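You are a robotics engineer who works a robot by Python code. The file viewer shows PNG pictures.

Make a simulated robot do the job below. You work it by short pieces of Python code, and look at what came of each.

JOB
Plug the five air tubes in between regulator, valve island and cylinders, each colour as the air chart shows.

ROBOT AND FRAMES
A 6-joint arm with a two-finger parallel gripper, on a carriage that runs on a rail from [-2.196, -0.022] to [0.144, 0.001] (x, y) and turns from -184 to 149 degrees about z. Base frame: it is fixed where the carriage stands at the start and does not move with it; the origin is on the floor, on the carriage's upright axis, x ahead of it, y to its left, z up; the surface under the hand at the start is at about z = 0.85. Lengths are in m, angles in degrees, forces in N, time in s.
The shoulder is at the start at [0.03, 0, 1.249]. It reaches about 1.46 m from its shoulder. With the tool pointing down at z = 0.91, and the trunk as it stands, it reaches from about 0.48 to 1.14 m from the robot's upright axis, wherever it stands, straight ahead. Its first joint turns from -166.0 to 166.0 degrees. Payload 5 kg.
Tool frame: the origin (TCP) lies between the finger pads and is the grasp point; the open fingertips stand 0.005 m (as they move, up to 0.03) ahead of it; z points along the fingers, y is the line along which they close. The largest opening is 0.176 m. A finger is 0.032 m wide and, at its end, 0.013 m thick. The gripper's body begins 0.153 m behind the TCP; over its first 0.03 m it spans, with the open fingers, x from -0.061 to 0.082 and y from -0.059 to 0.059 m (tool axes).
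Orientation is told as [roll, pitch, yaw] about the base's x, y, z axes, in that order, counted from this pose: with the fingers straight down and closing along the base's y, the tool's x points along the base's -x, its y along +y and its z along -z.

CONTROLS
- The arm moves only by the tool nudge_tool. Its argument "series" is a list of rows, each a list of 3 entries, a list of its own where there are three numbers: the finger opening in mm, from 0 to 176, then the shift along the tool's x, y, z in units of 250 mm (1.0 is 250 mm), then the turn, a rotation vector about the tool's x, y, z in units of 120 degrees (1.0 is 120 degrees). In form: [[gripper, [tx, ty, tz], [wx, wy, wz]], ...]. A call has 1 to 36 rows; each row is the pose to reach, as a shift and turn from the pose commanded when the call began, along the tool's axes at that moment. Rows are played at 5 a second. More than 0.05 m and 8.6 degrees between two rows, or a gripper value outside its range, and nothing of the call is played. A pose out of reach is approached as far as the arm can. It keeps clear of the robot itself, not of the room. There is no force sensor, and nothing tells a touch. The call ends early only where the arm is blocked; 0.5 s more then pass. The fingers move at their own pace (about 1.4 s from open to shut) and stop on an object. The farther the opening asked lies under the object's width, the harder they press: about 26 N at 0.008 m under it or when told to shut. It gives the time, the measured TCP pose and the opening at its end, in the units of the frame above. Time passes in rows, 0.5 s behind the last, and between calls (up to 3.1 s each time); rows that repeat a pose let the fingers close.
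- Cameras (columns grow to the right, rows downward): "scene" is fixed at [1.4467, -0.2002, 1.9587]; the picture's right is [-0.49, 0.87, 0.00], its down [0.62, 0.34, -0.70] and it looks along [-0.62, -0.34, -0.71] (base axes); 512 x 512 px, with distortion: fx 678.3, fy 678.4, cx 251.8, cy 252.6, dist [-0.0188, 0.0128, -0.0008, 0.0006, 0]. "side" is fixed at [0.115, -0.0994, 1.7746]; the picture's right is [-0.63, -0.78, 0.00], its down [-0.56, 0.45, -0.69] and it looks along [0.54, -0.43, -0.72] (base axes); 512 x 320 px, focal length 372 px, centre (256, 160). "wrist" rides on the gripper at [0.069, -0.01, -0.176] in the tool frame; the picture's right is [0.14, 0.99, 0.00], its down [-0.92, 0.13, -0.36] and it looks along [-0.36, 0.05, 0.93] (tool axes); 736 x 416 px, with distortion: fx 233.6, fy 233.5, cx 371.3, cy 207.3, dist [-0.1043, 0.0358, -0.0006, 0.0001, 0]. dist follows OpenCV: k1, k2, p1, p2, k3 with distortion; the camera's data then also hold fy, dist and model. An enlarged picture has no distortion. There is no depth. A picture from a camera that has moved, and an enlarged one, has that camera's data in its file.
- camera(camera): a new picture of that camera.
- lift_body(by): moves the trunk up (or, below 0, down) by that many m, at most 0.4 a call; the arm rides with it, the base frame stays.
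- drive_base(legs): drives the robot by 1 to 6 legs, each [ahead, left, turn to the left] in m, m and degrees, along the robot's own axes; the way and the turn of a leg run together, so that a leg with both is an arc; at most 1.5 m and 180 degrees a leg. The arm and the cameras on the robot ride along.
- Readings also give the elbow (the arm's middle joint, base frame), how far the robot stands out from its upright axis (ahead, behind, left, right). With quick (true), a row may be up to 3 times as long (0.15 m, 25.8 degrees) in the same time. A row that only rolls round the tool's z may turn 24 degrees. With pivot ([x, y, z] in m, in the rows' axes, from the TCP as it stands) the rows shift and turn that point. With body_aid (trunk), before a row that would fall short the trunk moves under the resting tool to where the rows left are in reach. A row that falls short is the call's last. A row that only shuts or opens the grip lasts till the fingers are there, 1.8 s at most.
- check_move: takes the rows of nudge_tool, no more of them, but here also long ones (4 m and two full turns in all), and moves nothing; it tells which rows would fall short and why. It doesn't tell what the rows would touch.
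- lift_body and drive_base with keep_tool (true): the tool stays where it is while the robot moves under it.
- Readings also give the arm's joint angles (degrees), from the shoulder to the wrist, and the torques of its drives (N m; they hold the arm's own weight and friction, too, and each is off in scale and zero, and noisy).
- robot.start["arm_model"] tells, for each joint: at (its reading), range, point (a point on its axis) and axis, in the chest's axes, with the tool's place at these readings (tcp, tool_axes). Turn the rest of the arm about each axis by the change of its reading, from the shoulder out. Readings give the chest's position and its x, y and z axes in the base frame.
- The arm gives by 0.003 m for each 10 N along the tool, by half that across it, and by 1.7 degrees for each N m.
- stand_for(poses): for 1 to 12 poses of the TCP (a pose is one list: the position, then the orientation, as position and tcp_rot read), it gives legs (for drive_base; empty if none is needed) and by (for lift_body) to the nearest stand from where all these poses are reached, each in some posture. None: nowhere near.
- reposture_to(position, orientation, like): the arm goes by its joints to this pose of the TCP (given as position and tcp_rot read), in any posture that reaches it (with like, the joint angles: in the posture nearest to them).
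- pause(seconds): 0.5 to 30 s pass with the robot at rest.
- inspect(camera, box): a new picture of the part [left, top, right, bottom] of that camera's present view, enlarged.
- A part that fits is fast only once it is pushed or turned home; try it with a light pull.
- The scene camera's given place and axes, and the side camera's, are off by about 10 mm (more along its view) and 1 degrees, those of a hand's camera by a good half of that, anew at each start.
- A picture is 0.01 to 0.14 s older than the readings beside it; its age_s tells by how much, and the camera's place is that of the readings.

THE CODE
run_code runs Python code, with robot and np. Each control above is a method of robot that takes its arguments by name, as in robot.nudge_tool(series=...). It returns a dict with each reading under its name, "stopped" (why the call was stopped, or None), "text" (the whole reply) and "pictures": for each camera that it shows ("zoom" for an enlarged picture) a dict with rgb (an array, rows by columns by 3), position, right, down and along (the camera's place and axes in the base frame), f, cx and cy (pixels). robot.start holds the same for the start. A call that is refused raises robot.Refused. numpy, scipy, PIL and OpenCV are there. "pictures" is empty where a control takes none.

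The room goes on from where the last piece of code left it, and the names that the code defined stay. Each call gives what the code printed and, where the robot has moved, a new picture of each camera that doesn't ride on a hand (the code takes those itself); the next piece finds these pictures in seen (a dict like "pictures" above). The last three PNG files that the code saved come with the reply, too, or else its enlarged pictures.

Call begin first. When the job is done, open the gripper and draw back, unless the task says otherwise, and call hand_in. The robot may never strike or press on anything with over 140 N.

Request:
begin()

```text
The code runs in /workdir/runs/start0.
t: 0.0
position: [0.1065, -0.6502, 1.1657]
tcp_rot: [-0.1, -0.1, 0.0]
width: 0.1759
joint angles: [83.2, 24.5, 0.0, 114.2, 0.0, 41.4, -83.2]
joint torques: [-0.28, -45.34, -3.58, -21.01, 0.26, -0.13, -0.29]
elbow: [0.0671, -0.3094, 1.824]
trunk travel left (down, up): [-0.216, 0.134]
robot x, y, heading: [-0.0012, 0.0007, -0.2]
stands out: [0.375, 2.427, 0.339, 0.77]
chest position: [0.0, -0.0001, 1.2489]
chest axes: [[1.0, 0.0, 0.0], [0.0, 1.0, 0.0], [0.0, 0.0, 1.0]]
at 0 s; pictures: scene, side
```

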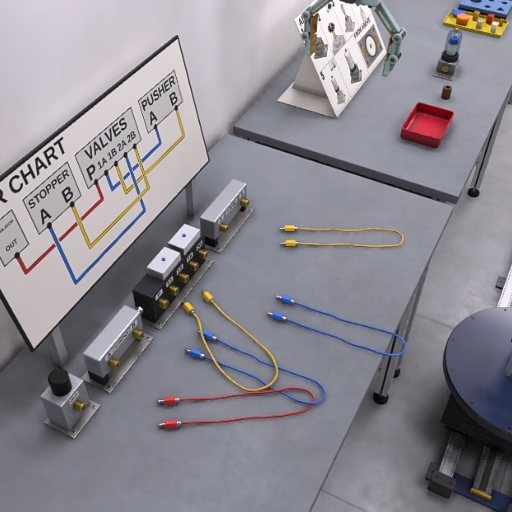

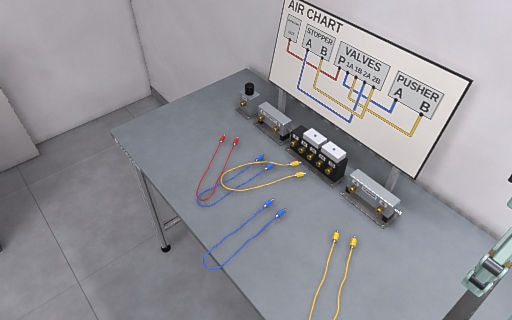

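```python
from PIL import Image
import cv2, json
print({k:v for k,v in robot.start.items() if k not in('pictures','text')})
def save(p,n): Image.fromarray(p['rgb']).save(n)
r=robot.inspect(camera='side',box=[260,0,480,180]); save(r['pictures']['zoom'],'a.png'); print(r['pictures']['zoom']['rgb'].shape, r['text'])
r=robot.inspect(camera='scene',box=[0,30,220,350]); save(r['pictures']['zoom'],'b.png')
r=robot.camera(camera='wrist'); save(r['pictures']['wrist'],'c.png');print({k:v for k,v in r['pictures']['wrist'].items() if k!='rgb'})
```

```text
{'stopped': None, 't': 0.0, 'position': [0.1065, -0.6502, 1.1657], 'tcp_rot': [-0.1, -0.1, 0.0], 'width': 0.1759, 'joint angles': [83.2, 24.5, 0.0, 114.2, 0.0, 41.4, -83.2], 'joint torques': [-0.28, -45.34, -3.58, -21.01, 0.26, -0.13, -0.29], 'elbow': [0.0671, -0.3094, 1.824], 'trunk travel left (down, up)': [-0.216, 0.134], 'robot x, y, heading': [-0.0012, 0.0007, -0.2], 'stands out': [0.375, 2.427, 0.339, 0.77], 'chest position': [0.0, -0.0001, 1.2489], 'chest axes': [[1.0, 0.0, 0.0], [0.0, 1.0, 0.0], [0.0, 0.0, 1.0]], 'arm_model': {'at': [83.24, 24.48, 0.0, 114.16, 0.0, 41.36, -83.24], 'range': [[-164.0, 164.0], [-84.0, 118.0], [0.0, 0.0], [2.0, 147.0], [-164.0, 164.0], [-115.0, 115.0], [-172.0, 172.0]], 'point': [[0.03, 0.0, -0.178], [0.03, 0.0, 0.0], [0.0395, -0.0802, 0.1774], [0.0665, -0.308, 0.5726], [0.0822, -0.4403, 0.4893], [0.107, -0.6502, 0.2492], [0.107, -0.6502, 0.1792]], 'axis': [[0.0, 0.0, -1.0], [0.9931, 0.1177, 0.0], [0.0, 0.0, 0.0], [0.9931, 0.1177, 0.0], [0.0778, -0.6562, -0.7506], [0.993, 0.1177, -0.0001], [0.0, -0.0001, -1.0]], 'slides': [False, False, False, False, False, False, False], 'tcp': [0.107, -0.6502, -0.0838], 'tool_axes': [[-1.0, -0.0001, 0.0], [-0.0001, 1.0, -0.0001], [0.0, -0.0001, -1.0]]}}
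(320, 512, 3) 1.78 times; it has an f, cx and cy of its own
{'position': array([ 0.0378, -0.6596,  1.3415]), 'right': array([-1.372e-01,  9.906e-01,  4.000e-04]), 'down': array([0.9236, 0.1277, 0.3615]), 'along': array([ 0.3581,  0.05  , -0.9323]), 'f': 233.6, 'cx': 371.3, 'cy': 207.3, 'fy': 233.5, 'dist': array([-1.043e-01,  3.580e-02, -6.000e-04,  1.000e-04,  0.000e+00]), 'model': 'radial', 'age_s': 0.045}
at 0 s; pictures: a.png, b.png, c.png
```

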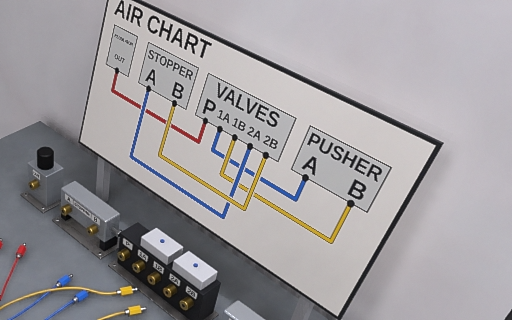

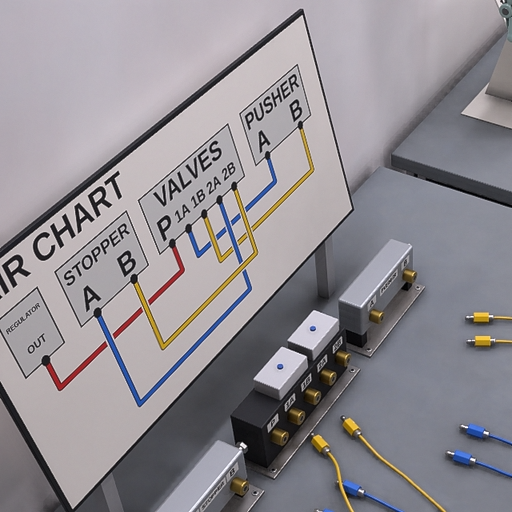

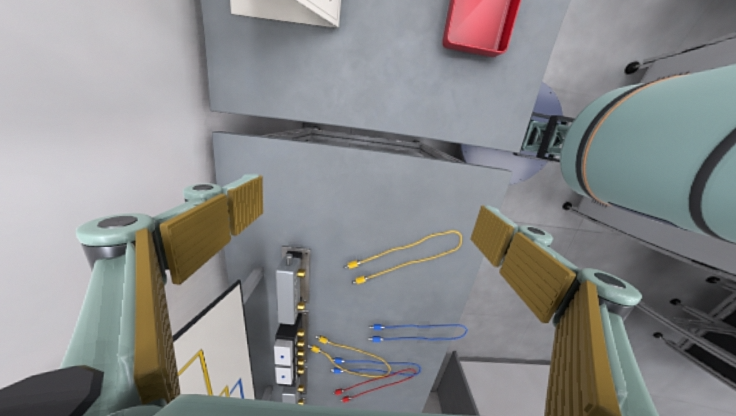

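```python
r=robot.inspect(camera='side',box=[320,35,420,135]); save(r['pictures']['zoom'],'a.png')
r=robot.inspect(camera='scene',box=[120,170,270,320]); save(r['pictures']['zoom'],'b.png')
r=robot.inspect(camera='scene',box=[30,290,180,440]); save(r['pictures']['zoom'],'c.png')
print({k:v for k,v in r['pictures']['zoom'].items() if k!='rgb'})
```

```text
{'position': array([ 1.4467, -0.2002,  1.9587]), 'right': array([-0.4852,  0.8744,  0.    ]), 'down': array([ 0.621 ,  0.3446, -0.704 ]), 'along': array([-0.6156, -0.3416, -0.7102]), 'f': 2301.4, 'cx': 755.6, 'cy': -126.8, 'age_s': 0.036}
at 0 s; pictures: a.png, b.png, c.png
```

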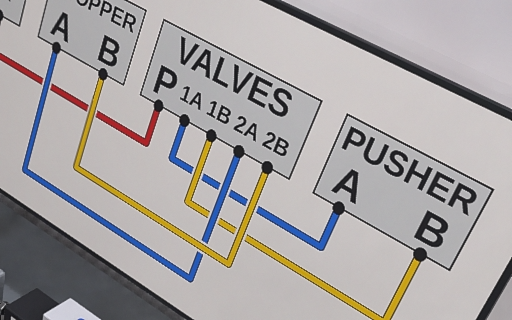

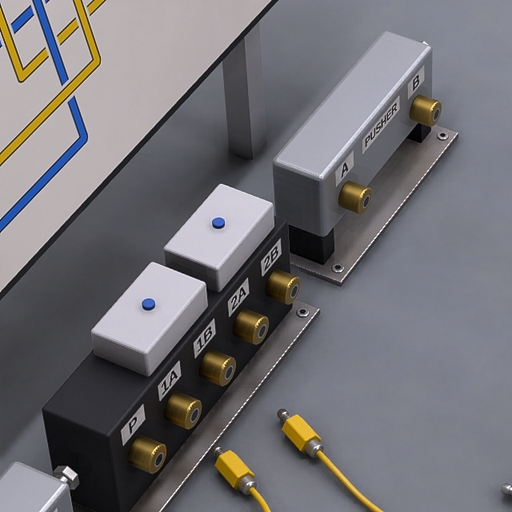

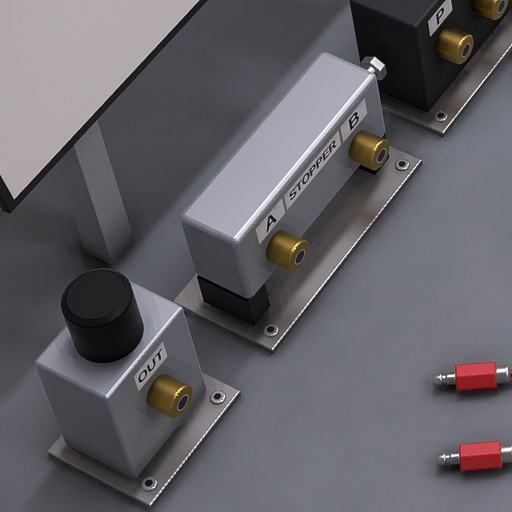

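```python
from scipy.spatial.transform import Rotation as Rot
np.set_printoptions(precision=4,suppress=True,linewidth=150)
R0=np.diag([-1.,1,-1])
def rpy2R(r): return Rot.from_euler('xyz',r,degrees=True).as_matrix()@R0
def R2rpy(R): return Rot.from_matrix(R@R0).as_euler('xyz',degrees=True)
def camK(p):
    return np.array([[p['f'],0,p['cx']],[0,p.get('fy',p['f']),p['cy']],[0,0,1.]]), np.array(p.get('dist',np.zeros(5)),float)
def camR(p):
    M=np.array([p['right'],p['down'],p['along']],float).T
    U,_,Vt=np.linalg.svd(M); return U@Vt
def ray(p,uv):
    K,D=camK(p)
    n=cv2.undistortPointsIter(np.array([[uv]],float),K,D,None,None,(3,100,1e-10))[0,0]
    d=camR(p)@np.array([n[0],n[1],1]); return np.array(p['position'],float),d/np.linalg.norm(d)
def onz(p,uv,z):
    o,d=ray(p,uv); return o+d*(z-o[2])/d[2]
def proj(p,X):
    K,D=camK(p); X=np.atleast_2d(X)
    Xc=(X-np.array(p['position']))@camR(p)
    return cv2.projectPoints(Xc,np.zeros(3),np.zeros(3),K,D)[0][:,0]
def tri(obs):
    A=np.zeros((3,3));b=np.zeros(3);rs=[ray(p,uv) for p,uv in obs]
    for o,d in rs:
        M=np.eye(3)-np.outer(d,d);A+=M;b+=M@o
    X=np.linalg.solve(A,b)
    return X,[round(float(np.linalg.norm(np.cross(X-o,d))),4) for o,d in rs]
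S0=robot.start['pictures']; sc=S0['scene']; sd=S0['side']; w0=robot.camera(camera='wrist')['pictures']['wrist']
for n,a,b in [('OUT',(80,406),(243,100)),('SA',(114,364),(260,118)),('SB',(138,335),(277,133)),('P',(163,304),(293,146)),('2B',(204,255),(328,171)),('PA',(224,228),(354,189)),('PB',(245,203),(380,210)),('y1',(290,228),(354,242)),('y2',(290,243),(336,237)),('b1',(287,300),(280,213)),('b2',(278,316),(269,203)),('r1',(170,401),(235,142)),('r2',(170,425),(222,138))]:
    print(n,*tri([(sc,a),(sd,b)]), onz(sc,a,0.857))
for uv in [(352,265),(360,281),(376,327),(376,339)]: print(onz(w0,uv,.857))
```

```text
OUT [ 1.0273 -0.7775  0.918 ] [0.0031, 0.0031] [ 1.0016 -0.8151  0.857 ]
SA [ 0.9211 -0.7799  0.9038] [0.01, 0.01] [ 0.8937 -0.8175  0.857 ]
SB [ 0.8343 -0.7885  0.8874] [0.0113, 0.0113] [ 0.8119 -0.8184  0.857 ]
P [ 0.7471 -0.7866  0.8913] [0.0129, 0.0129] [ 0.7182 -0.8206  0.857 ]
2B [ 0.5886 -0.7885  0.8956] [0.0101, 0.0101] [ 0.5514 -0.8216  0.857 ]
PA [ 0.4887 -0.7979  0.8913] [0.009, 0.009] [ 0.4519 -0.8276  0.857 ]
PB [ 0.3889 -0.7985  0.8897] [0.0099, 0.0099] [ 0.3494 -0.8283  0.857 ]
y1 [ 0.3766 -0.6816  0.8509] [0.011, 0.011] [ 0.376  -0.6907  0.857 ]
y2 [ 0.4209 -0.6574  0.8488] [0.0129, 0.0129] [ 0.4214 -0.6678  0.857 ]
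b1 [ 0.583  -0.5835  0.8543] [0.0118, 0.0118] [ 0.5801 -0.595   0.857 ]
b2 [ 0.6319 -0.5804  0.8555] [0.011, 0.011] [ 0.6286 -0.5915  0.857 ]
r1 [ 0.915  -0.6609  0.8591] [0.0112, 0.0112] [ 0.9104 -0.6739  0.857 ]
r2 [ 0.958  -0.6331  0.8623] [0.0096, 0.0096] [ 0.9528 -0.6455  0.857 ]
[ 0.3826 -0.66    0.857 ]
[ 0.4289 -0.6345  0.857 ]
[ 0.5877 -0.5696  0.857 ]
[ 0.6378 -0.5622  0.857 ]
at 0 s; pictures: none, as the robot has not moved
```

```python
for uv in [(450,208),(312,510),(226,137),(192,222),(62,364)]: print('table',uv,onz(sc,uv,.85))
print('board', tri([(sc,(177,36)),(sd,(473,80))]), tri([(sc,(210,160)),(sd,(414,179))]), tri([(sc,(33,350)),(sd,(268,82))]))
print(robot.stand_for(poses=[[1.02,-0.75,0.92,0,15,-90],[0.38,-0.75,0.92,0,0,-90],[0.96,-0.63,0.88,0,0,-60],[0.38,-0.66,0.88,0,0,-120]]))
r=robot.inspect(camera='scene',box=[140,280,340,440]); save(r['pictures']['zoom'],'a.png')
r=robot.inspect(camera='scene',box=[420,270,512,512]); save(r['pictures']['zoom'],'b.png')
r=robot.inspect(camera='scene',box=[290,0,420,130]); save(r['pictures']['zoom'],'c.png')
```

```text
table (450, 208) [ 0.1135 -0.3814  0.85  ]
table (312, 510) [ 0.9681 -0.3505  0.85  ]
table (226, 137) [ 0.1262 -1.0147  0.85  ]
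table (192, 222) [ 0.4649 -0.9098  0.85  ]
table (62, 364) [ 0.9405 -0.9117  0.85  ]
board (array([ 0.3719, -0.9738,  1.2698]), [0.0035, 0.0035]) (array([ 0.3727, -0.9029,  0.9673]), [0.0097, 0.0097]) (array([ 1.0026, -0.8855,  0.9724]), [0.0109, 0.0109])
{'stopped': None, 'text': 'legs: None\nby: None', 'legs': None, 'by': None, 'pictures': {}}
at 0 s; pictures: scene, side, a.png, b.png, c.png
```

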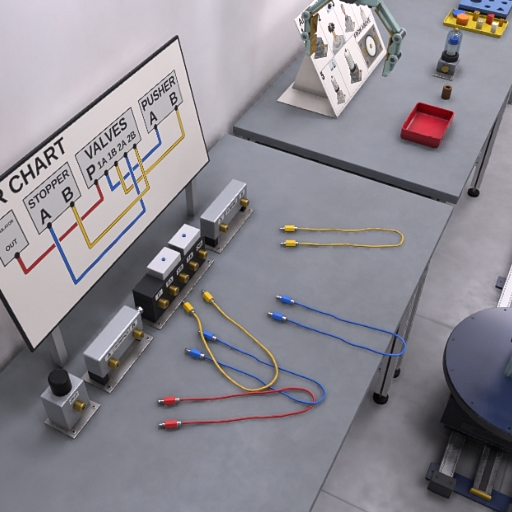

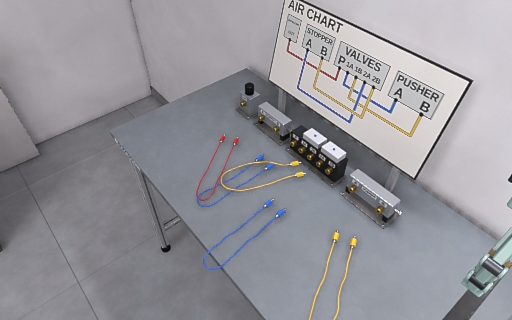

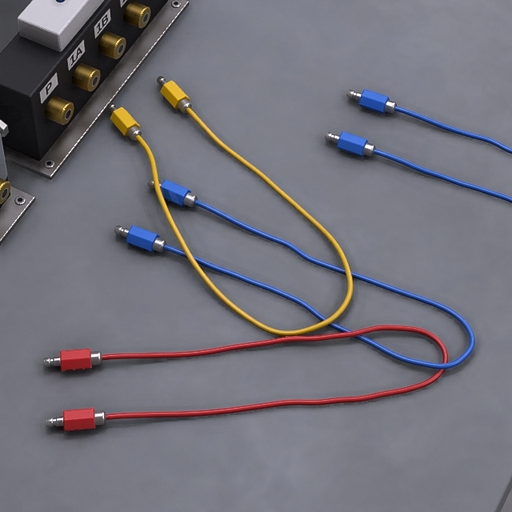

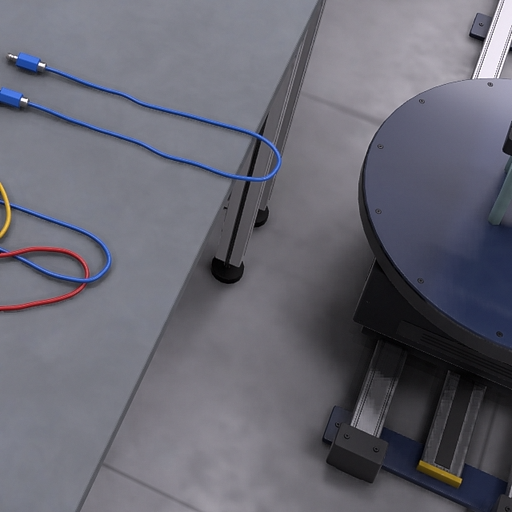

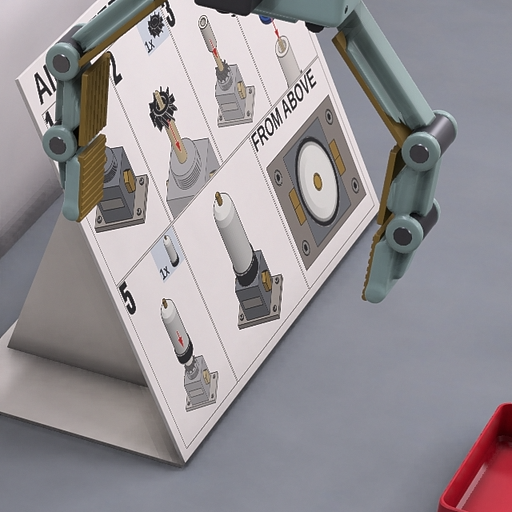

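```python
print(robot.stand_for(poses=[[1.02,-0.75,0.92,15,0,-90],[0.38,-0.75,0.92,0,0,-90],[0.96,-0.63,0.88,0,0,-60],[0.38,-0.66,0.88,0,0,-120]])['text'])
ST={'last':robot.start,'w':176}
def upd(r):
    ST['last']=r; return r
def cur():
    r=ST['last']; return np.array(r['position'],float), rpy2R(r['tcp_rot'])
def show(r=None):
    r=r or ST['last']; print('t',r['t'],'pos',r['position'],'rot',r['tcp_rot'],'w',r['width'],'stop',r['stopped'],'q',r['joint angles'])
r=upd(robot.drive_base(legs=[[0.14,0,0]])); print(r['text'])
```

```text
legs: [[0.14, 0.0014, 0.0], [0.0, 0.0, -15.0]]
by: 0.0
t: 1.6
position: [0.2448, -0.6501, 1.1652]
tcp_rot: [-0.1, 0.2, 0.2]
width: 0.1759
joint angles: [83.2, 24.5, 0.0, 114.2, -0.1, 41.3, -83.2]
joint torques: [0.08, -46.97, -3.35, -20.91, 0.06, 0.15, -0.23]
elbow: [0.2021, -0.3062, 1.8194]
trunk travel left (down, up): [-0.216, 0.134]
robot x, y, heading: [0.1381, 0.0022, 0.1]
stands out: [0.247, 2.564, 0.339, 0.77]
chest position: [0.1375, -0.0005, 1.2484]
chest axes: [[1.0, 0.0024, -0.0002], [-0.0024, 1.0, 0.0002], [0.0002, -0.0002, 1.0]]
at 2 s; pictures: scene, side
```

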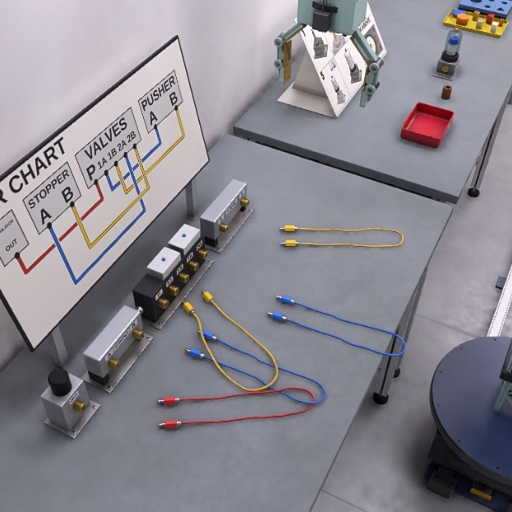

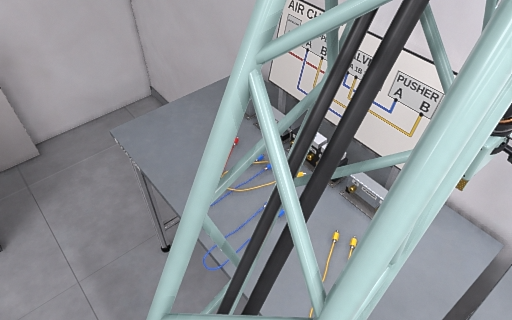

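```python
p_,R_=cur()
CMD={'p':np.array([0.2448,-0.6501,1.1655]),'R':rpy2R([0,0,0.2]),'w':176}
LOG=[]
def mkrows(wps,step=0.03,astep=7.0,hold=0):
    p0,Rr=CMD['p'],CMD['R']; pp,Rp=p0,Rr; rows=[]; w=CMD['w']
    for wp in wps:
        p,R=np.array(wp[0],float),wp[1]
        if len(wp)>2 and wp[2] is not None: w=wp[2]
        st=wp[3] if len(wp)>3 else step
        rv=Rot.from_matrix(Rp.T@R).as_rotvec()
        n=max(1,int(np.ceil(max(np.linalg.norm(p-pp)/st,np.degrees(np.linalg.norm(rv))/astep)-1e-9)))
        for i in range(1,n+1):
            rows.append((pp+(p-pp)*i/n,Rp@Rot.from_rotvec(rv*i/n).as_matrix(),w))
        pp,Rp=p,R
    rows+= [rows[-1]]*hold
    return rows
def enc(rows):
    p0,Rr=CMD['p'],CMD['R']
    return [[float(w),(Rr.T@(p-p0)/0.25).tolist(),(np.degrees(Rot.from_matrix(Rr.T@R).as_rotvec())/120).tolist()] for p,R,w in rows]
def play(rows,verbose=True):
    while rows:
        ch,rows=rows[:36],rows[36:]
        r=upd(robot.nudge_tool(series=enc(ch)))
        CMD['p'],CMD['R'],CMD['w']=ch[-1]
        p,R=cur(); e=p-CMD['p']; er=np.degrees(Rot.from_matrix(R@CMD['R'].T).as_rotvec())
        LOG.append((CMD['p'].copy(),CMD['R'].copy(),p,R,r))
        if r['stopped'] or np.linalg.norm(e)>0.012:
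            print('!!! STOP/short',r['text']); raise RuntimeError('stopped')
    if verbose: print('t',r['t'],'pos',p,'rot',r['tcp_rot'],'w',r['width'],'err mm',np.round(e*1e3,1),'deg',np.round(er,2))
    return r
def asR(o): 
    o=np.array(o,float); return o if o.shape==(3,3) else rpy2R(o)
def go(p=None,o=None,w=None,step=0.03,astep=7,hold=0,verbose=True):
    p=CMD['p'] if p is None else np.array(p,float); R=CMD['R'] if o is None else asR(o)
    return play(mkrows([(p,R,w)],step,astep,hold),verbose)
def chk(p,o):
    return robot.check_move(series=enc([(np.array(p,float),asR(o),CMD['w'])]))['text']
def wr(name=None):
    p=robot.camera(camera='wrist')['pictures']['wrist']; p['tcp']=cur(); p['cmd']=(CMD['p'].copy(),CMD['R'].copy())
    if name: save(p,name)
    return p
def zm(box,name=None,cam='wrist'):
    p=robot.inspect(camera=cam,box=[int(round(b)) for b in box])['pictures']['zoom']; p['tcp']=cur(); p['cmd']=(CMD['p'].copy(),CMD['R'].copy())
    if name: save(p,name)
    return p
print(chk([0.45,-0.62,1.1],[0,0,-90]), chk([1.02,-0.75,0.92],[15,0,-90]))
go([0.42,-0.6,1.16],[0,0,-45],w=60)
go([0.5,-0.62,1.05],[0,0,-90])
a=wr('a.png')
```

```text
every row is in reach every row is in reach
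t 3.5 pos [ 0.4225 -0.5996  1.1603] rot [-0.3, 0.3, -45.2] w 0.0601 err mm [2.5 0.4 0.3] deg [ 0.    0.42 -0.2 ]
t 5.4 pos [ 0.4985 -0.6216  1.0506] rot [-0.2, 0.0, -90.2] w 0.0601 err mm [-1.5 -1.6  0.6] deg [ 0.   0.2 -0.2]
at 5 s; pictures: scene, side, a.png
```

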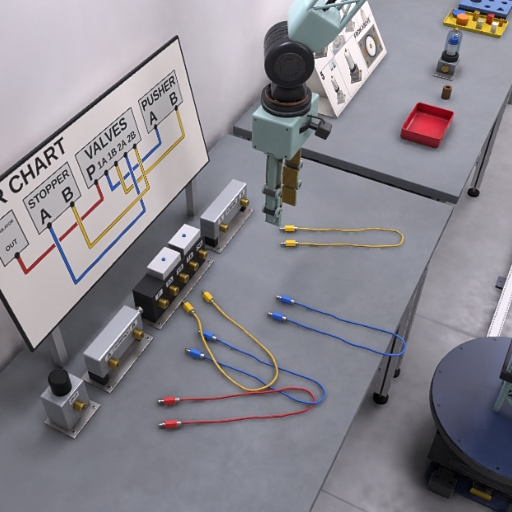

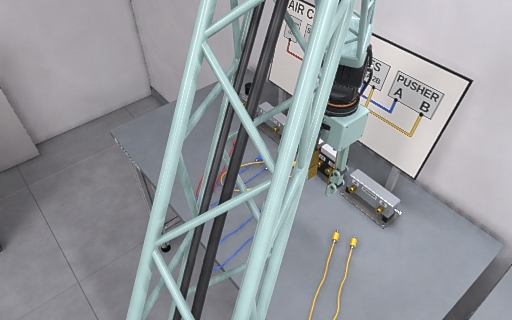

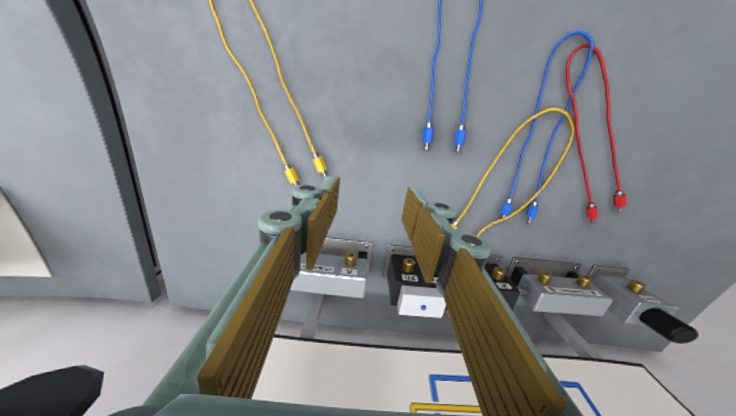

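```python
for i in range(3):
    r=upd(robot.pause(seconds=0.5)); show()
go(w=14,hold=5)
a=wr('a.png')
b=zm([290,140,450,300],'b.png')
c=zm([230,100,360,240],'c.png','scene')
print({k:v for k,v in b.items() if k!='rgb'}, b['rgb'].shape)
```

```text
t 5.9 pos [0.4985, -0.6218, 1.0505] rot [0.1, 0.1, -90.1] w 0.0601 stop None q [62.1, 35.2, 0.0, 111.9, 0.2, 32.8, 27.9]
t 6.4 pos [0.4984, -0.6218, 1.0505] rot [0.1, 0.1, -90.0] w 0.0601 stop None q [62.1, 35.2, 0.0, 111.9, 0.2, 32.8, 27.9]
t 6.9 pos [0.4984, -0.6218, 1.0505] rot [0.1, 0.1, -90.0] w 0.0601 stop None q [62.1, 35.2, 0.0, 111.9, 0.2, 32.8, 27.9]
t 8.6 pos [ 0.4985 -0.6218  1.0505] rot [0.1, 0.1, -90.0] w 0.0142 err mm [-1.5 -1.8  0.5] deg [ 0.1 -0.1 -0. ]
{'position': array([ 0.4887, -0.5514,  1.2263]), 'right': array([0.9906, 0.137 , 0.0009]), 'down': array([ 0.1273, -0.9228,  0.3638]), 'along': array([ 0.0507, -0.3602, -0.9315]), 'f': 591.9, 'cx': 371.4, 'cy': 173.9, 'age_s': 0.022, 'tcp': (array([ 0.4985, -0.6218,  1.0505]), array([[-0.    ,  1.    ,  0.0017],
       [ 1.    , -0.    ,  0.0017],
       [ 0.0017,  0.0017, -1.    ]])), 'cmd': (array([ 0.5 , -0.62,  1.05]), array([[ 0.,  1.,  0.],
       [ 1., -0.,  0.],
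       [ 0.,  0., -1.]]))} (416, 736, 3)
at 9 s; pictures: scene, side, a.png, b.png, c.png
```

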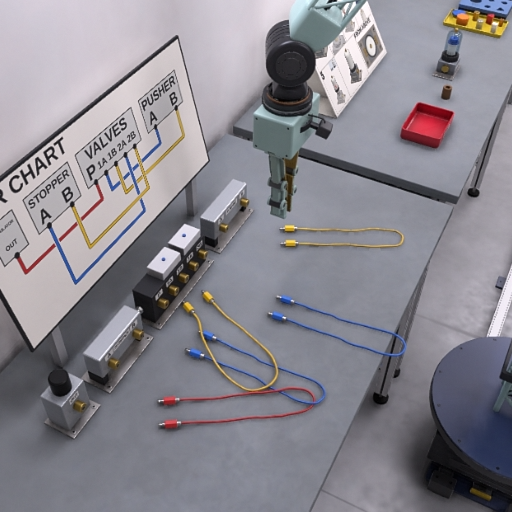

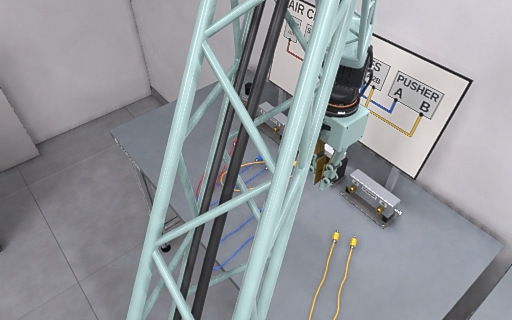

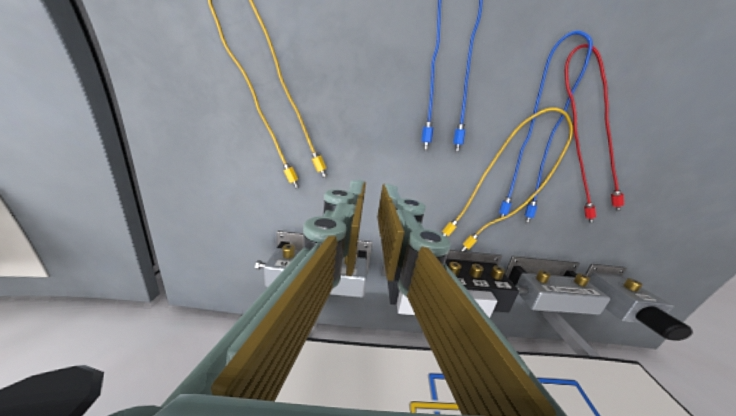

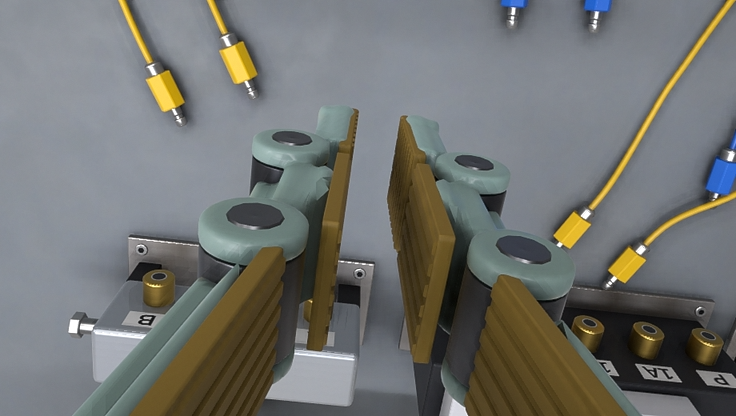

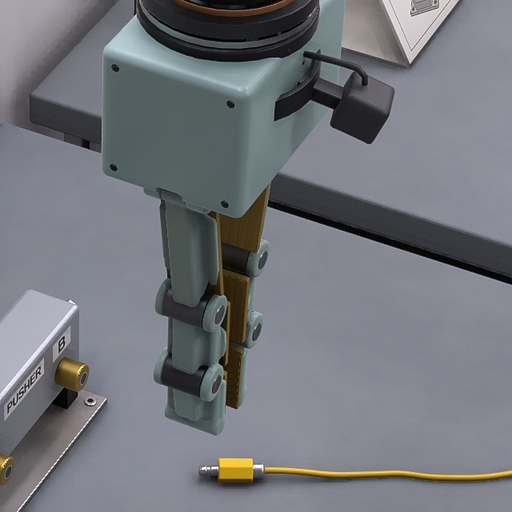

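```python
go([0.66,-0.68,0.97],[0,-30,-90],w=150,hold=3)
a=wr('a.png')
PORT={'OUT':[1.015,-0.775,0.89],'SA':[0.92,-0.78,0.89],'SB':[0.825,-0.782,0.89],'P':[0.745,-0.785,0.89],'1A':[0.705,-0.786,.89],'1B':[0.665,-0.787,.89],'2A':[0.625,-0.788,.89],'2B':[0.585,-0.789,.89],'PA':[0.485,-0.795,.89],'PB':[0.385,-0.798,.89]}
def zat(p,X,name=None,half=61,cam='wrist'):
    u,v=proj(p,X)[0]; H,W=p['rgb'].shape[:2]; hv=half*H/W
    u=np.clip(u,half,W-half); v=np.clip(v,hv,H-hv)
    return zm([u-half,v-hv,u+half,v+hv],name,cam)
b=zat(a,PORT['1B'],'b.png',90)
c=zat(a,PORT['PA'],'c.png')
print(b['f'],c['f'])
```

```text
t 11.0 pos [ 0.6603 -0.6793  0.9697] rot [0.1, -29.9, -90.3] w 0.1499 err mm [ 0.3  0.7 -0.3] deg [ 0.1  -0.09 -0.25]
932.7 1288.7
at 11 s; pictures: scene, side, a.png, b.png, c.png
```

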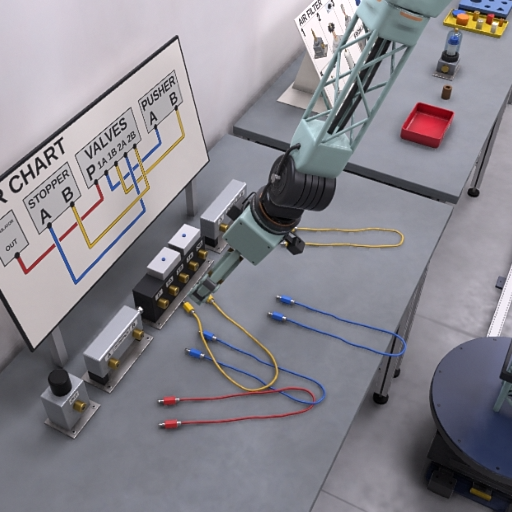

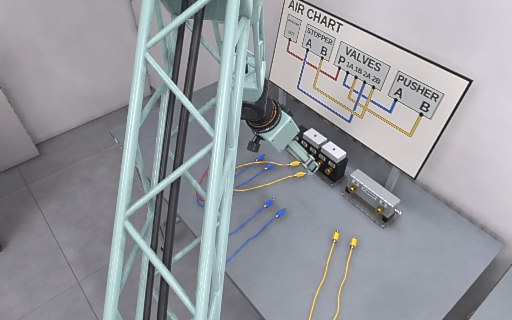

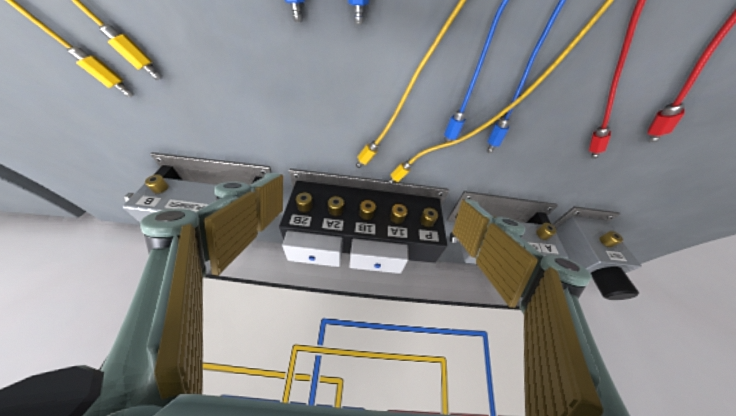

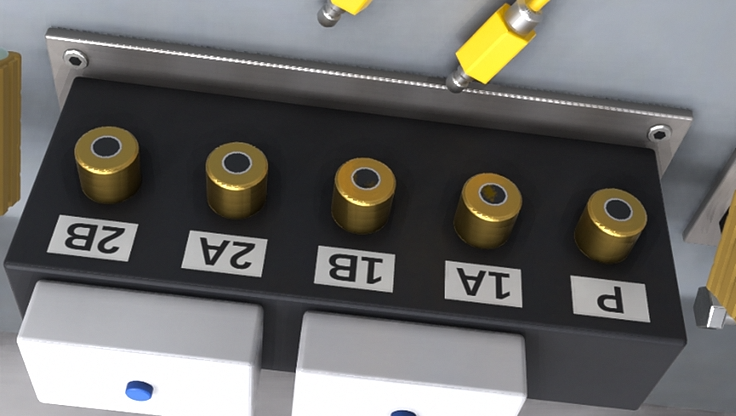

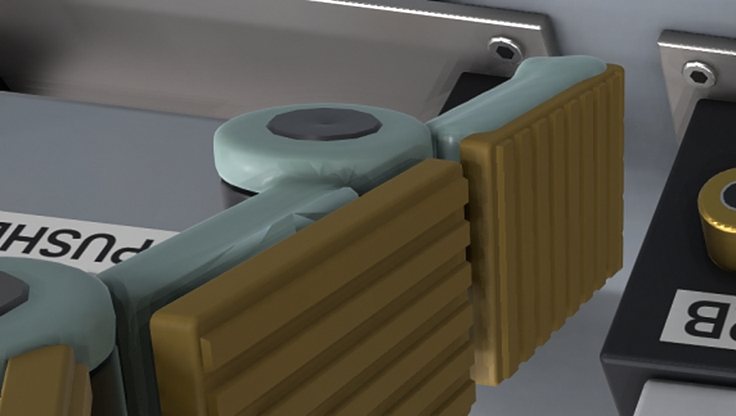

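```python
from scipy import ndimage as ndi
def holes(p):
    im=cv2.GaussianBlur(p['rgb'].astype(np.float32),(0,0),0.8)
    R,G,B=im[...,0],im[...,1],im[...,2]
    gold=((R-B)/(R+B+10)>0.22)&(R>35)
    fill=ndi.binary_fill_holes(gold); h=fill&~gold
    lab,n=ndi.label(h); out=[]
    for i in range(1,n+1):
        m=ndi.binary_fill_holes(lab==i); A=m.sum()
        if A<60: continue
        c=max(cv2.findContours(m.astype(np.uint8),cv2.RETR_EXTERNAL,cv2.CHAIN_APPROX_NONE)[0],key=len)
        if len(c)<10: continue
        (cx,cy),(a1,a2),an=cv2.fitEllipse(c)
        q=A/(np.pi*(a1+1)*(a2+1)/4)
        if abs(q-1)<0.08: out.append((cx,cy,max(a1,a2)+1,min(a1,a2)+1))
    return out
print(np.array(holes(b)))
VIEWS=[]
def survey(tol=0.012):
    a=wr(); V={'a':a,'obs':{}}
    for k,X in PORT.items():
        u,v=proj(a,X)[0]
        d=np.array(X)-a['position']
        if not(40<u<700 and 25<v<390) or np.linalg.norm(d)>0.48 or d@a['along']/np.linalg.norm(d)<0.6: continue
        z=zat(a,X); e=proj(z,X)[0]; s=z['f']/(d@z['along'])
        hs=[h for h in holes(z) if np.hypot(h[0]-e[0],h[1]-e[1])<tol*s and 0.006<h[2]/s<0.014]
        if hs:
            h=min(hs,key=lambda h:np.hypot(h[0]-e[0],h[1]-e[1])); V['obs'][k]=(z,h[:2])
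    VIEWS.append(V); print(len(VIEWS)-1,list(V['obs']))
    return V
go(w=176,hold=2); survey(0.018)
for p,o in [([0.5,-0.68,0.97],[0,-30,-90]),([0.42,-0.68,0.97],[0,-30,-90]),([0.44,-0.70,0.99],[0,-5,-90]),([0.56,-0.68,0.98],[0,-15,-60]),([0.68,-0.70,0.99],[0,-5,-90]),([0.80,-0.68,0.98],[0,-20,-120]),([0.83,-0.68,0.97],[0,-30,-90]),([0.96,-0.68,0.98],[5,-30,-90])]:
    go(p,o,hold=2); survey(0.018)
for k in PORT:
    ob=[V['obs'][k] for V in VIEWS if k in V['obs']]
    if len(ob)>1: print(k,*tri(ob))
```

```text
[[105.7778 146.3984  33.1647  24.1236]
 [236.4517 162.4494  32.125   24.3613]
 [365.6225 178.0732  30.3513  23.174 ]
 [492.6649 193.9773  30.6505  22.8859]
 [617.9396 209.0457  31.7808  23.0748]]
t 12.1 pos [ 0.6603 -0.6795  0.9696] rot [0.1, -29.9, -90.3] w 0.1761 err mm [ 0.3  0.5 -0.4] deg [ 0.1  -0.09 -0.25]
0 ['P', '1A', '1B', '2A', '2B']
t 14.2 pos [ 0.5012 -0.677   0.9688] rot [-0.1, -29.9, -89.9] w 0.1761 err mm [ 1.2  3.  -1.2] deg [0.1  0.09 0.05]
1 ['2A', '2B', 'PA']
t 15.4 pos [ 0.4217 -0.6765  0.9703] rot [0.0, -30.1, -89.9] w 0.1761 err mm [1.7 3.5 0.3] deg [-0.1 -0.   0.1]
2 ['P', 'PB']
t 18.5 pos [ 0.4408 -0.6997  0.9901] rot [0.0, -5.1, -90.0] w 0.1761 err mm [0.8 0.3 0.1] deg [-0.1 -0.   0. ]
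3 []
t 20.0 pos [ 0.5604 -0.6792  0.9801] rot [-0.2, -14.8, -60.1] w 0.1761 err mm [0.4 0.8 0.1] deg [ 0.08  0.27 -0.15]
4 ['2B']
t 21.6 pos [ 0.6809 -0.6978  0.9871] rot [-0.2, -4.9, -90.1] w 0.1761 err mm [ 0.9  2.2 -2.9] deg [ 0.1   0.2  -0.12]
5 []
t 23.2 pos [ 0.8037 -0.6756  0.9784] rot [0.0, -19.9, -120.2] w 0.1761 err mm [ 3.7  4.4 -1.6] deg [ 0.09 -0.05 -0.2 ]
6 ['SA', 'SB', '2B']
t 24.7 pos [ 0.8294 -0.6785  0.9688] rot [-0.4, -30.0, -89.8] w 0.1761 err mm [-0.6  1.5 -1.2] deg [-0.    0.35 -0.  ]
7 ['SA', 'SB', 'P']
t 26.5 pos [ 0.9603 -0.6806  0.9793] rot [5.0, -30.1, -90.1] w 0.1761 err mm [ 0.3 -0.6 -0.7] deg [-0.1  0.  -0.1]
8 ['OUT', 'SA', '1A', '1B']
SA [ 0.9118 -0.7524  0.9048] [0.0007, 0.0002, 0.0005]
SB [ 0.8319 -0.7567  0.9015] [0.0003, 0.0003]
P [ 0.7393 -0.7763  0.8863] [0.0114, 0.0071, 0.006]
1A [ 0.7101 -0.7888  0.875 ] [0.0006, 0.0006]
1B [ 0.6637 -0.7889  0.8751] [0.0006, 0.0006]
2A [ 0.622  -0.7548  0.9045] [0.0003, 0.0003]
2B [ 0.5872 -0.7751  0.8852] [0.012, 0.0043, 0.0034, 0.0085]
at 27 s; pictures: scene, side, 124_zoom.png, 125_zoom.png, 126_zoom.png
```

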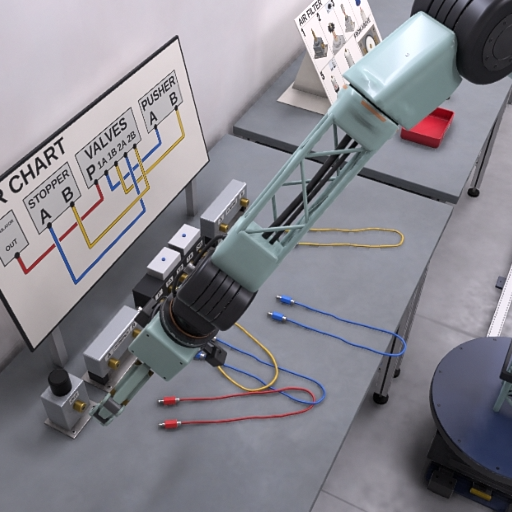

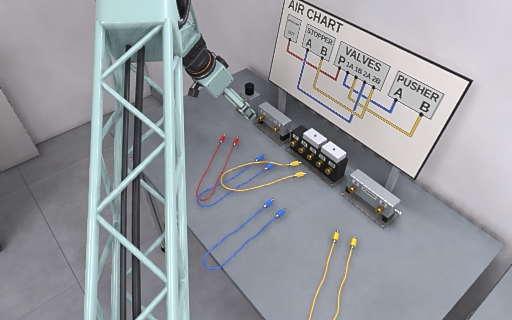

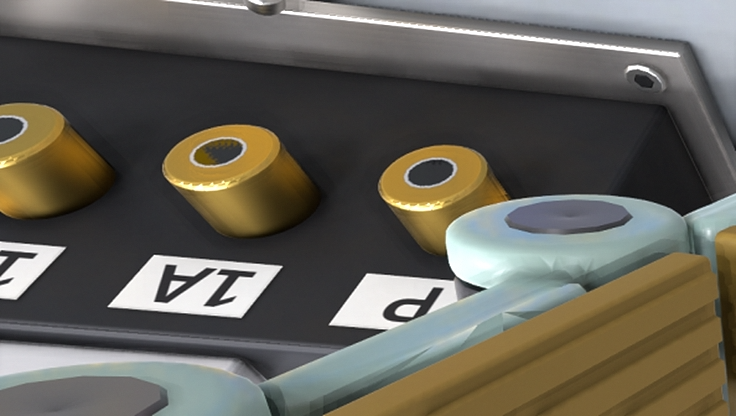

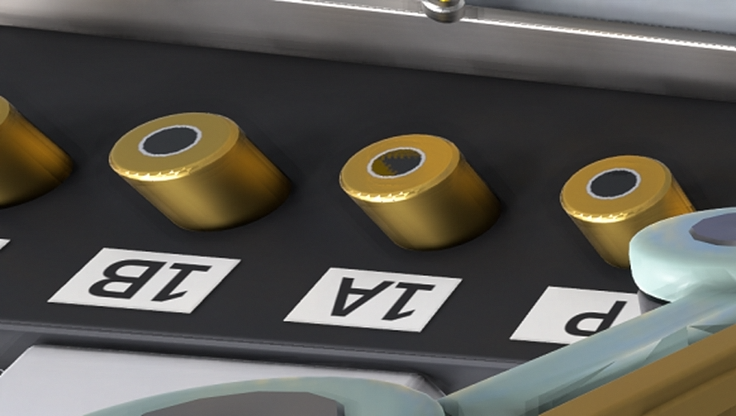

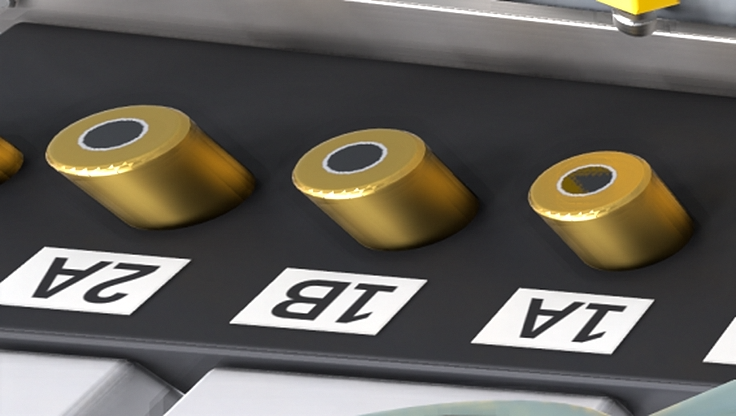

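```python
V0=VIEWS[0]
for k in ['P','1A','1B','2A','2B']:
    PORT[k]=onz(*V0['obs'][k],0.9045)
PORT['SA']=np.array([0.9118,-0.7524,0.9045]);PORT['SB']=np.array([0.8319,-0.7567,0.9045])
PORT['OUT']=onz(*VIEWS[8]['obs']['OUT'],0.9045)
PORT['PA']=onz(*VIEWS[1]['obs']['PA'],0.9045)
PORT['PB']=onz(*VIEWS[2]['obs']['PB'],0.9045)
for k in PORT: print(k,PORT[k])
VIEWS.clear()
survey()
for p,o in [([0.97,-0.68,0.99],[5,-5,-90]),([0.86,-0.66,0.96],[0,-35,-90]),([0.80,-0.67,0.98],[0,-20,-125]),([0.80,-0.67,0.98],[0,-20,-60]),([0.68,-0.69,0.98],[0,0,-90]),([0.66,-0.66,0.96],[0,-40,-90]),([0.56,-0.66,0.98],[15,-15,-90]),([0.56,-0.66,0.98],[-15,-15,-90]),([0.45,-0.66,0.96],[0,-35,-90]),([0.44,-0.69,0.98],[0,0,-90])]:
    go(p,o,hold=4); survey()
for k in PORT:
    ob=[V['obs'][k] for V in VIEWS if k in V['obs']]
    if len(ob)>1: print(k,*tri(ob))
a=wr('a.png')
```

```text
OUT [ 1.016  -0.7512  0.9045]
SA [ 0.9118 -0.7524  0.9045]
SB [ 0.8319 -0.7567  0.9045]
P [ 0.7421 -0.7535  0.9045]
1A [ 0.7022 -0.7539  0.9045]
1B [ 0.6621 -0.754   0.9045]
2A [ 0.622  -0.7543  0.9045]
2B [ 0.5818 -0.7546  0.9045]
PA [ 0.4869 -0.7569  0.9045]
PB [ 0.3875 -0.7569  0.9045]
0 ['OUT', 'SA', 'P', '1A', '1B']
t 28.2 pos [ 0.9715 -0.679   0.9884] rot [5.0, -5.0, -90.3] w 0.1761 err mm [ 1.5  1.  -1.6] deg [-0.  -0.  -0.3]
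1 ['OUT', 'SA']
t 30.2 pos [ 0.8607 -0.658   0.9584] rot [0.0, -35.0, -89.8] w 0.1761 err mm [ 0.7  2.  -1.6] deg [-0.  -0.   0.2]
2 ['SA', 'SB', 'P', '2B']
t 33.0 pos [ 0.7983 -0.6689  0.9785] rot [-0.1, -19.9, -124.8] w 0.1761 err mm [-1.7  1.1 -1.5] deg [0.14 0.02 0.17]
3 ['OUT', 'SA', 'SB', 'P', '1A', '1B', '2A', '2B']
t 35.9 pos [ 0.7986 -0.6689  0.9791] rot [0.1, -20.2, -60.2] w 0.1761 err mm [-1.4  1.1 -0.9] deg [-0.13 -0.18 -0.17]
4 ['OUT', 'SA', 'SB', 'P', '1A', '1B', '2A']
t 38.1 pos [ 0.6795 -0.6878  0.9786] rot [-0.1, 0.2, -89.9] w 0.1761 err mm [-0.5  2.2 -1.4] deg [0.2 0.1 0.1]
5 ['P', '1A', '1B', '2A', '2B']
t 40.8 pos [ 0.659  -0.6607  0.9574] rot [-0.1, -39.9, -90.0] w 0.1761 err mm [-1.  -0.7 -2.6] deg [ 0.1   0.08 -0.06]
6 ['OUT', 'P', '1A', '1B', '2A', '2B', 'PB']
!!! STOP/short t: 42.2
position: [0.5903, -0.6584, 0.974]
tcp_rot: [9.6, -22.3, -90.4]
width: 0.1761
joint angles: [55.6, 40.9, 0.0, 120.9, -141.4, 7.2, 173.8]
joint torques: [0.96, -56.93, -3.92, -13.86, 0.09, 1.22, -0.34]
elbow: [0.4267, -0.3784, 1.7108]
out of reach, approached as far as the arm can: row 4 (row 4: joint 6 at its end (1 is at the shoulder); short by 0.011 m and 3.0 degrees)
joints allow a turn about the tool's z of: [0.0, -350.0]
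trunk travel left (down, up): [-0.216, 0.134]
robot x, y, heading: [0.1363, 0.0027, 0.2]
stands out: [0.559, 2.565, 0.339, 0.683]
chest position: [0.137, 0.0015, 1.2484]
chest axes: [[1.0, 0.0024, -0.0001], [-0.0024, 1.0, 0.0], [0.0001, 0.0, 1.0]]
Traceback (most recent call last):
  File "code10", line 13, in <module>
    go(p,o,hold=4); survey()
    ~~^^^^^^^^^^^^
  File "code6", line 36, in go
    return play(mkrows([(p,R,w)],step,astep,hold),verbose)
  File "code6", line 29, in play
    print('!!! STOP/short',r['text']); raise RuntimeError('stopped')
                                       ^^^^^^^^^^^^^^^^^^^^^^^^^^^^^
RuntimeError: stopped
at 42 s; pictures: scene, side, 195_zoom.png, 196_zoom.png, 197_zoom.png
```

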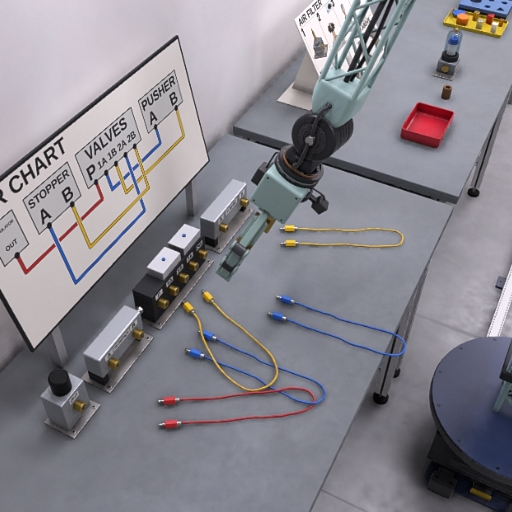

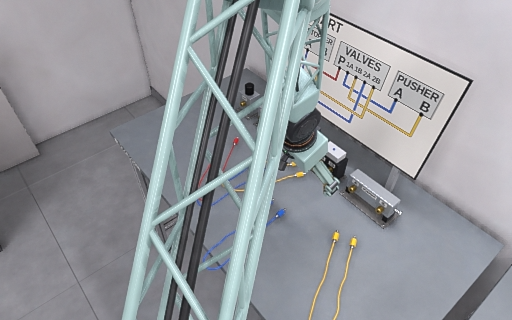

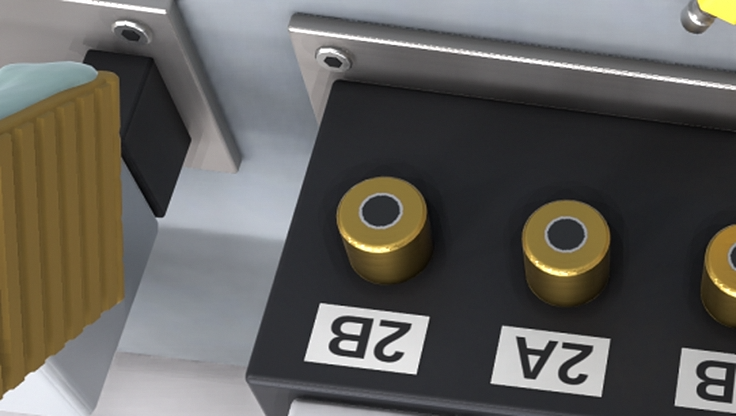

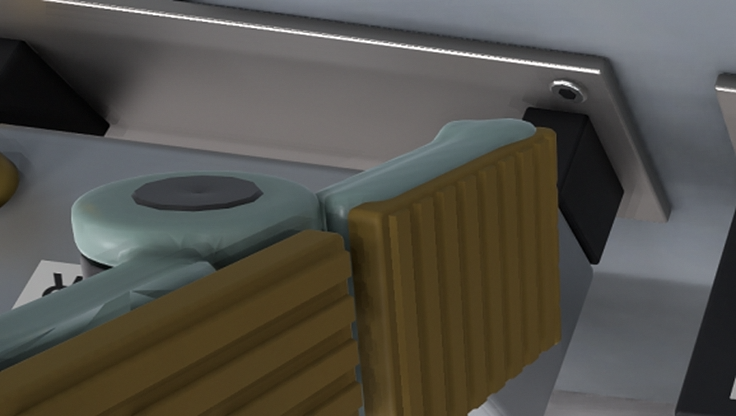

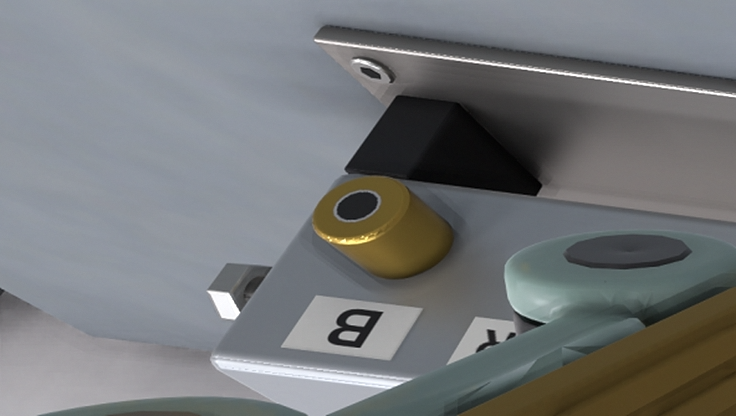

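```python
def resync():
    upd(robot.pause(seconds=0.5)); CMD['p'],CMD['R']=cur()
resync()
print([l[4]['joint angles'] for l in LOG[-4:]])
go([0.66,-0.66,0.975],[0,-40,-90],astep=4); show()
go([0.68,-0.67,1.0],[0,0,-90],astep=4,hold=3); show()
```

```text
[[45.0, 47.4, 0.0, 98.4, -19.4, 15.5, 33.1], [53.5, 49.1, 0.0, 90.5, 0.0, 40.5, 36.5], [42.4, 47.1, 0.0, 118.7, -115.7, 31.9, 159.7], [55.6, 40.9, 0.0, 120.9, -141.4, 7.2, 173.8]]
t 44.5 pos [ 0.6606 -0.6604  0.9749] rot [-0.1, -39.9, -90.1] w 0.1761 err mm [ 0.6 -0.4 -0.1] deg [ 0.1   0.08 -0.16]
t 44.5 pos [0.6606, -0.6604, 0.9749] rot [-0.1, -39.9, -90.1] w 0.1761 stop None q [42.3, 45.7, 0.0, 118.4, -112.5, 31.2, 156.4]
t 47.3 pos [ 0.6797 -0.6701  0.9999] rot [-0.2, 0.2, -90.3] w 0.1761 err mm [-0.3 -0.1 -0.1] deg [ 0.2  0.2 -0.3]
t 47.3 pos [0.6797, -0.6701, 0.9999] rot [-0.2, 0.2, -90.3] w 0.1761 stop None q [52.7, 46.9, 0.0, 92.4, -0.1, 41.0, 37.8]
at 47 s; pictures: scene, side
```

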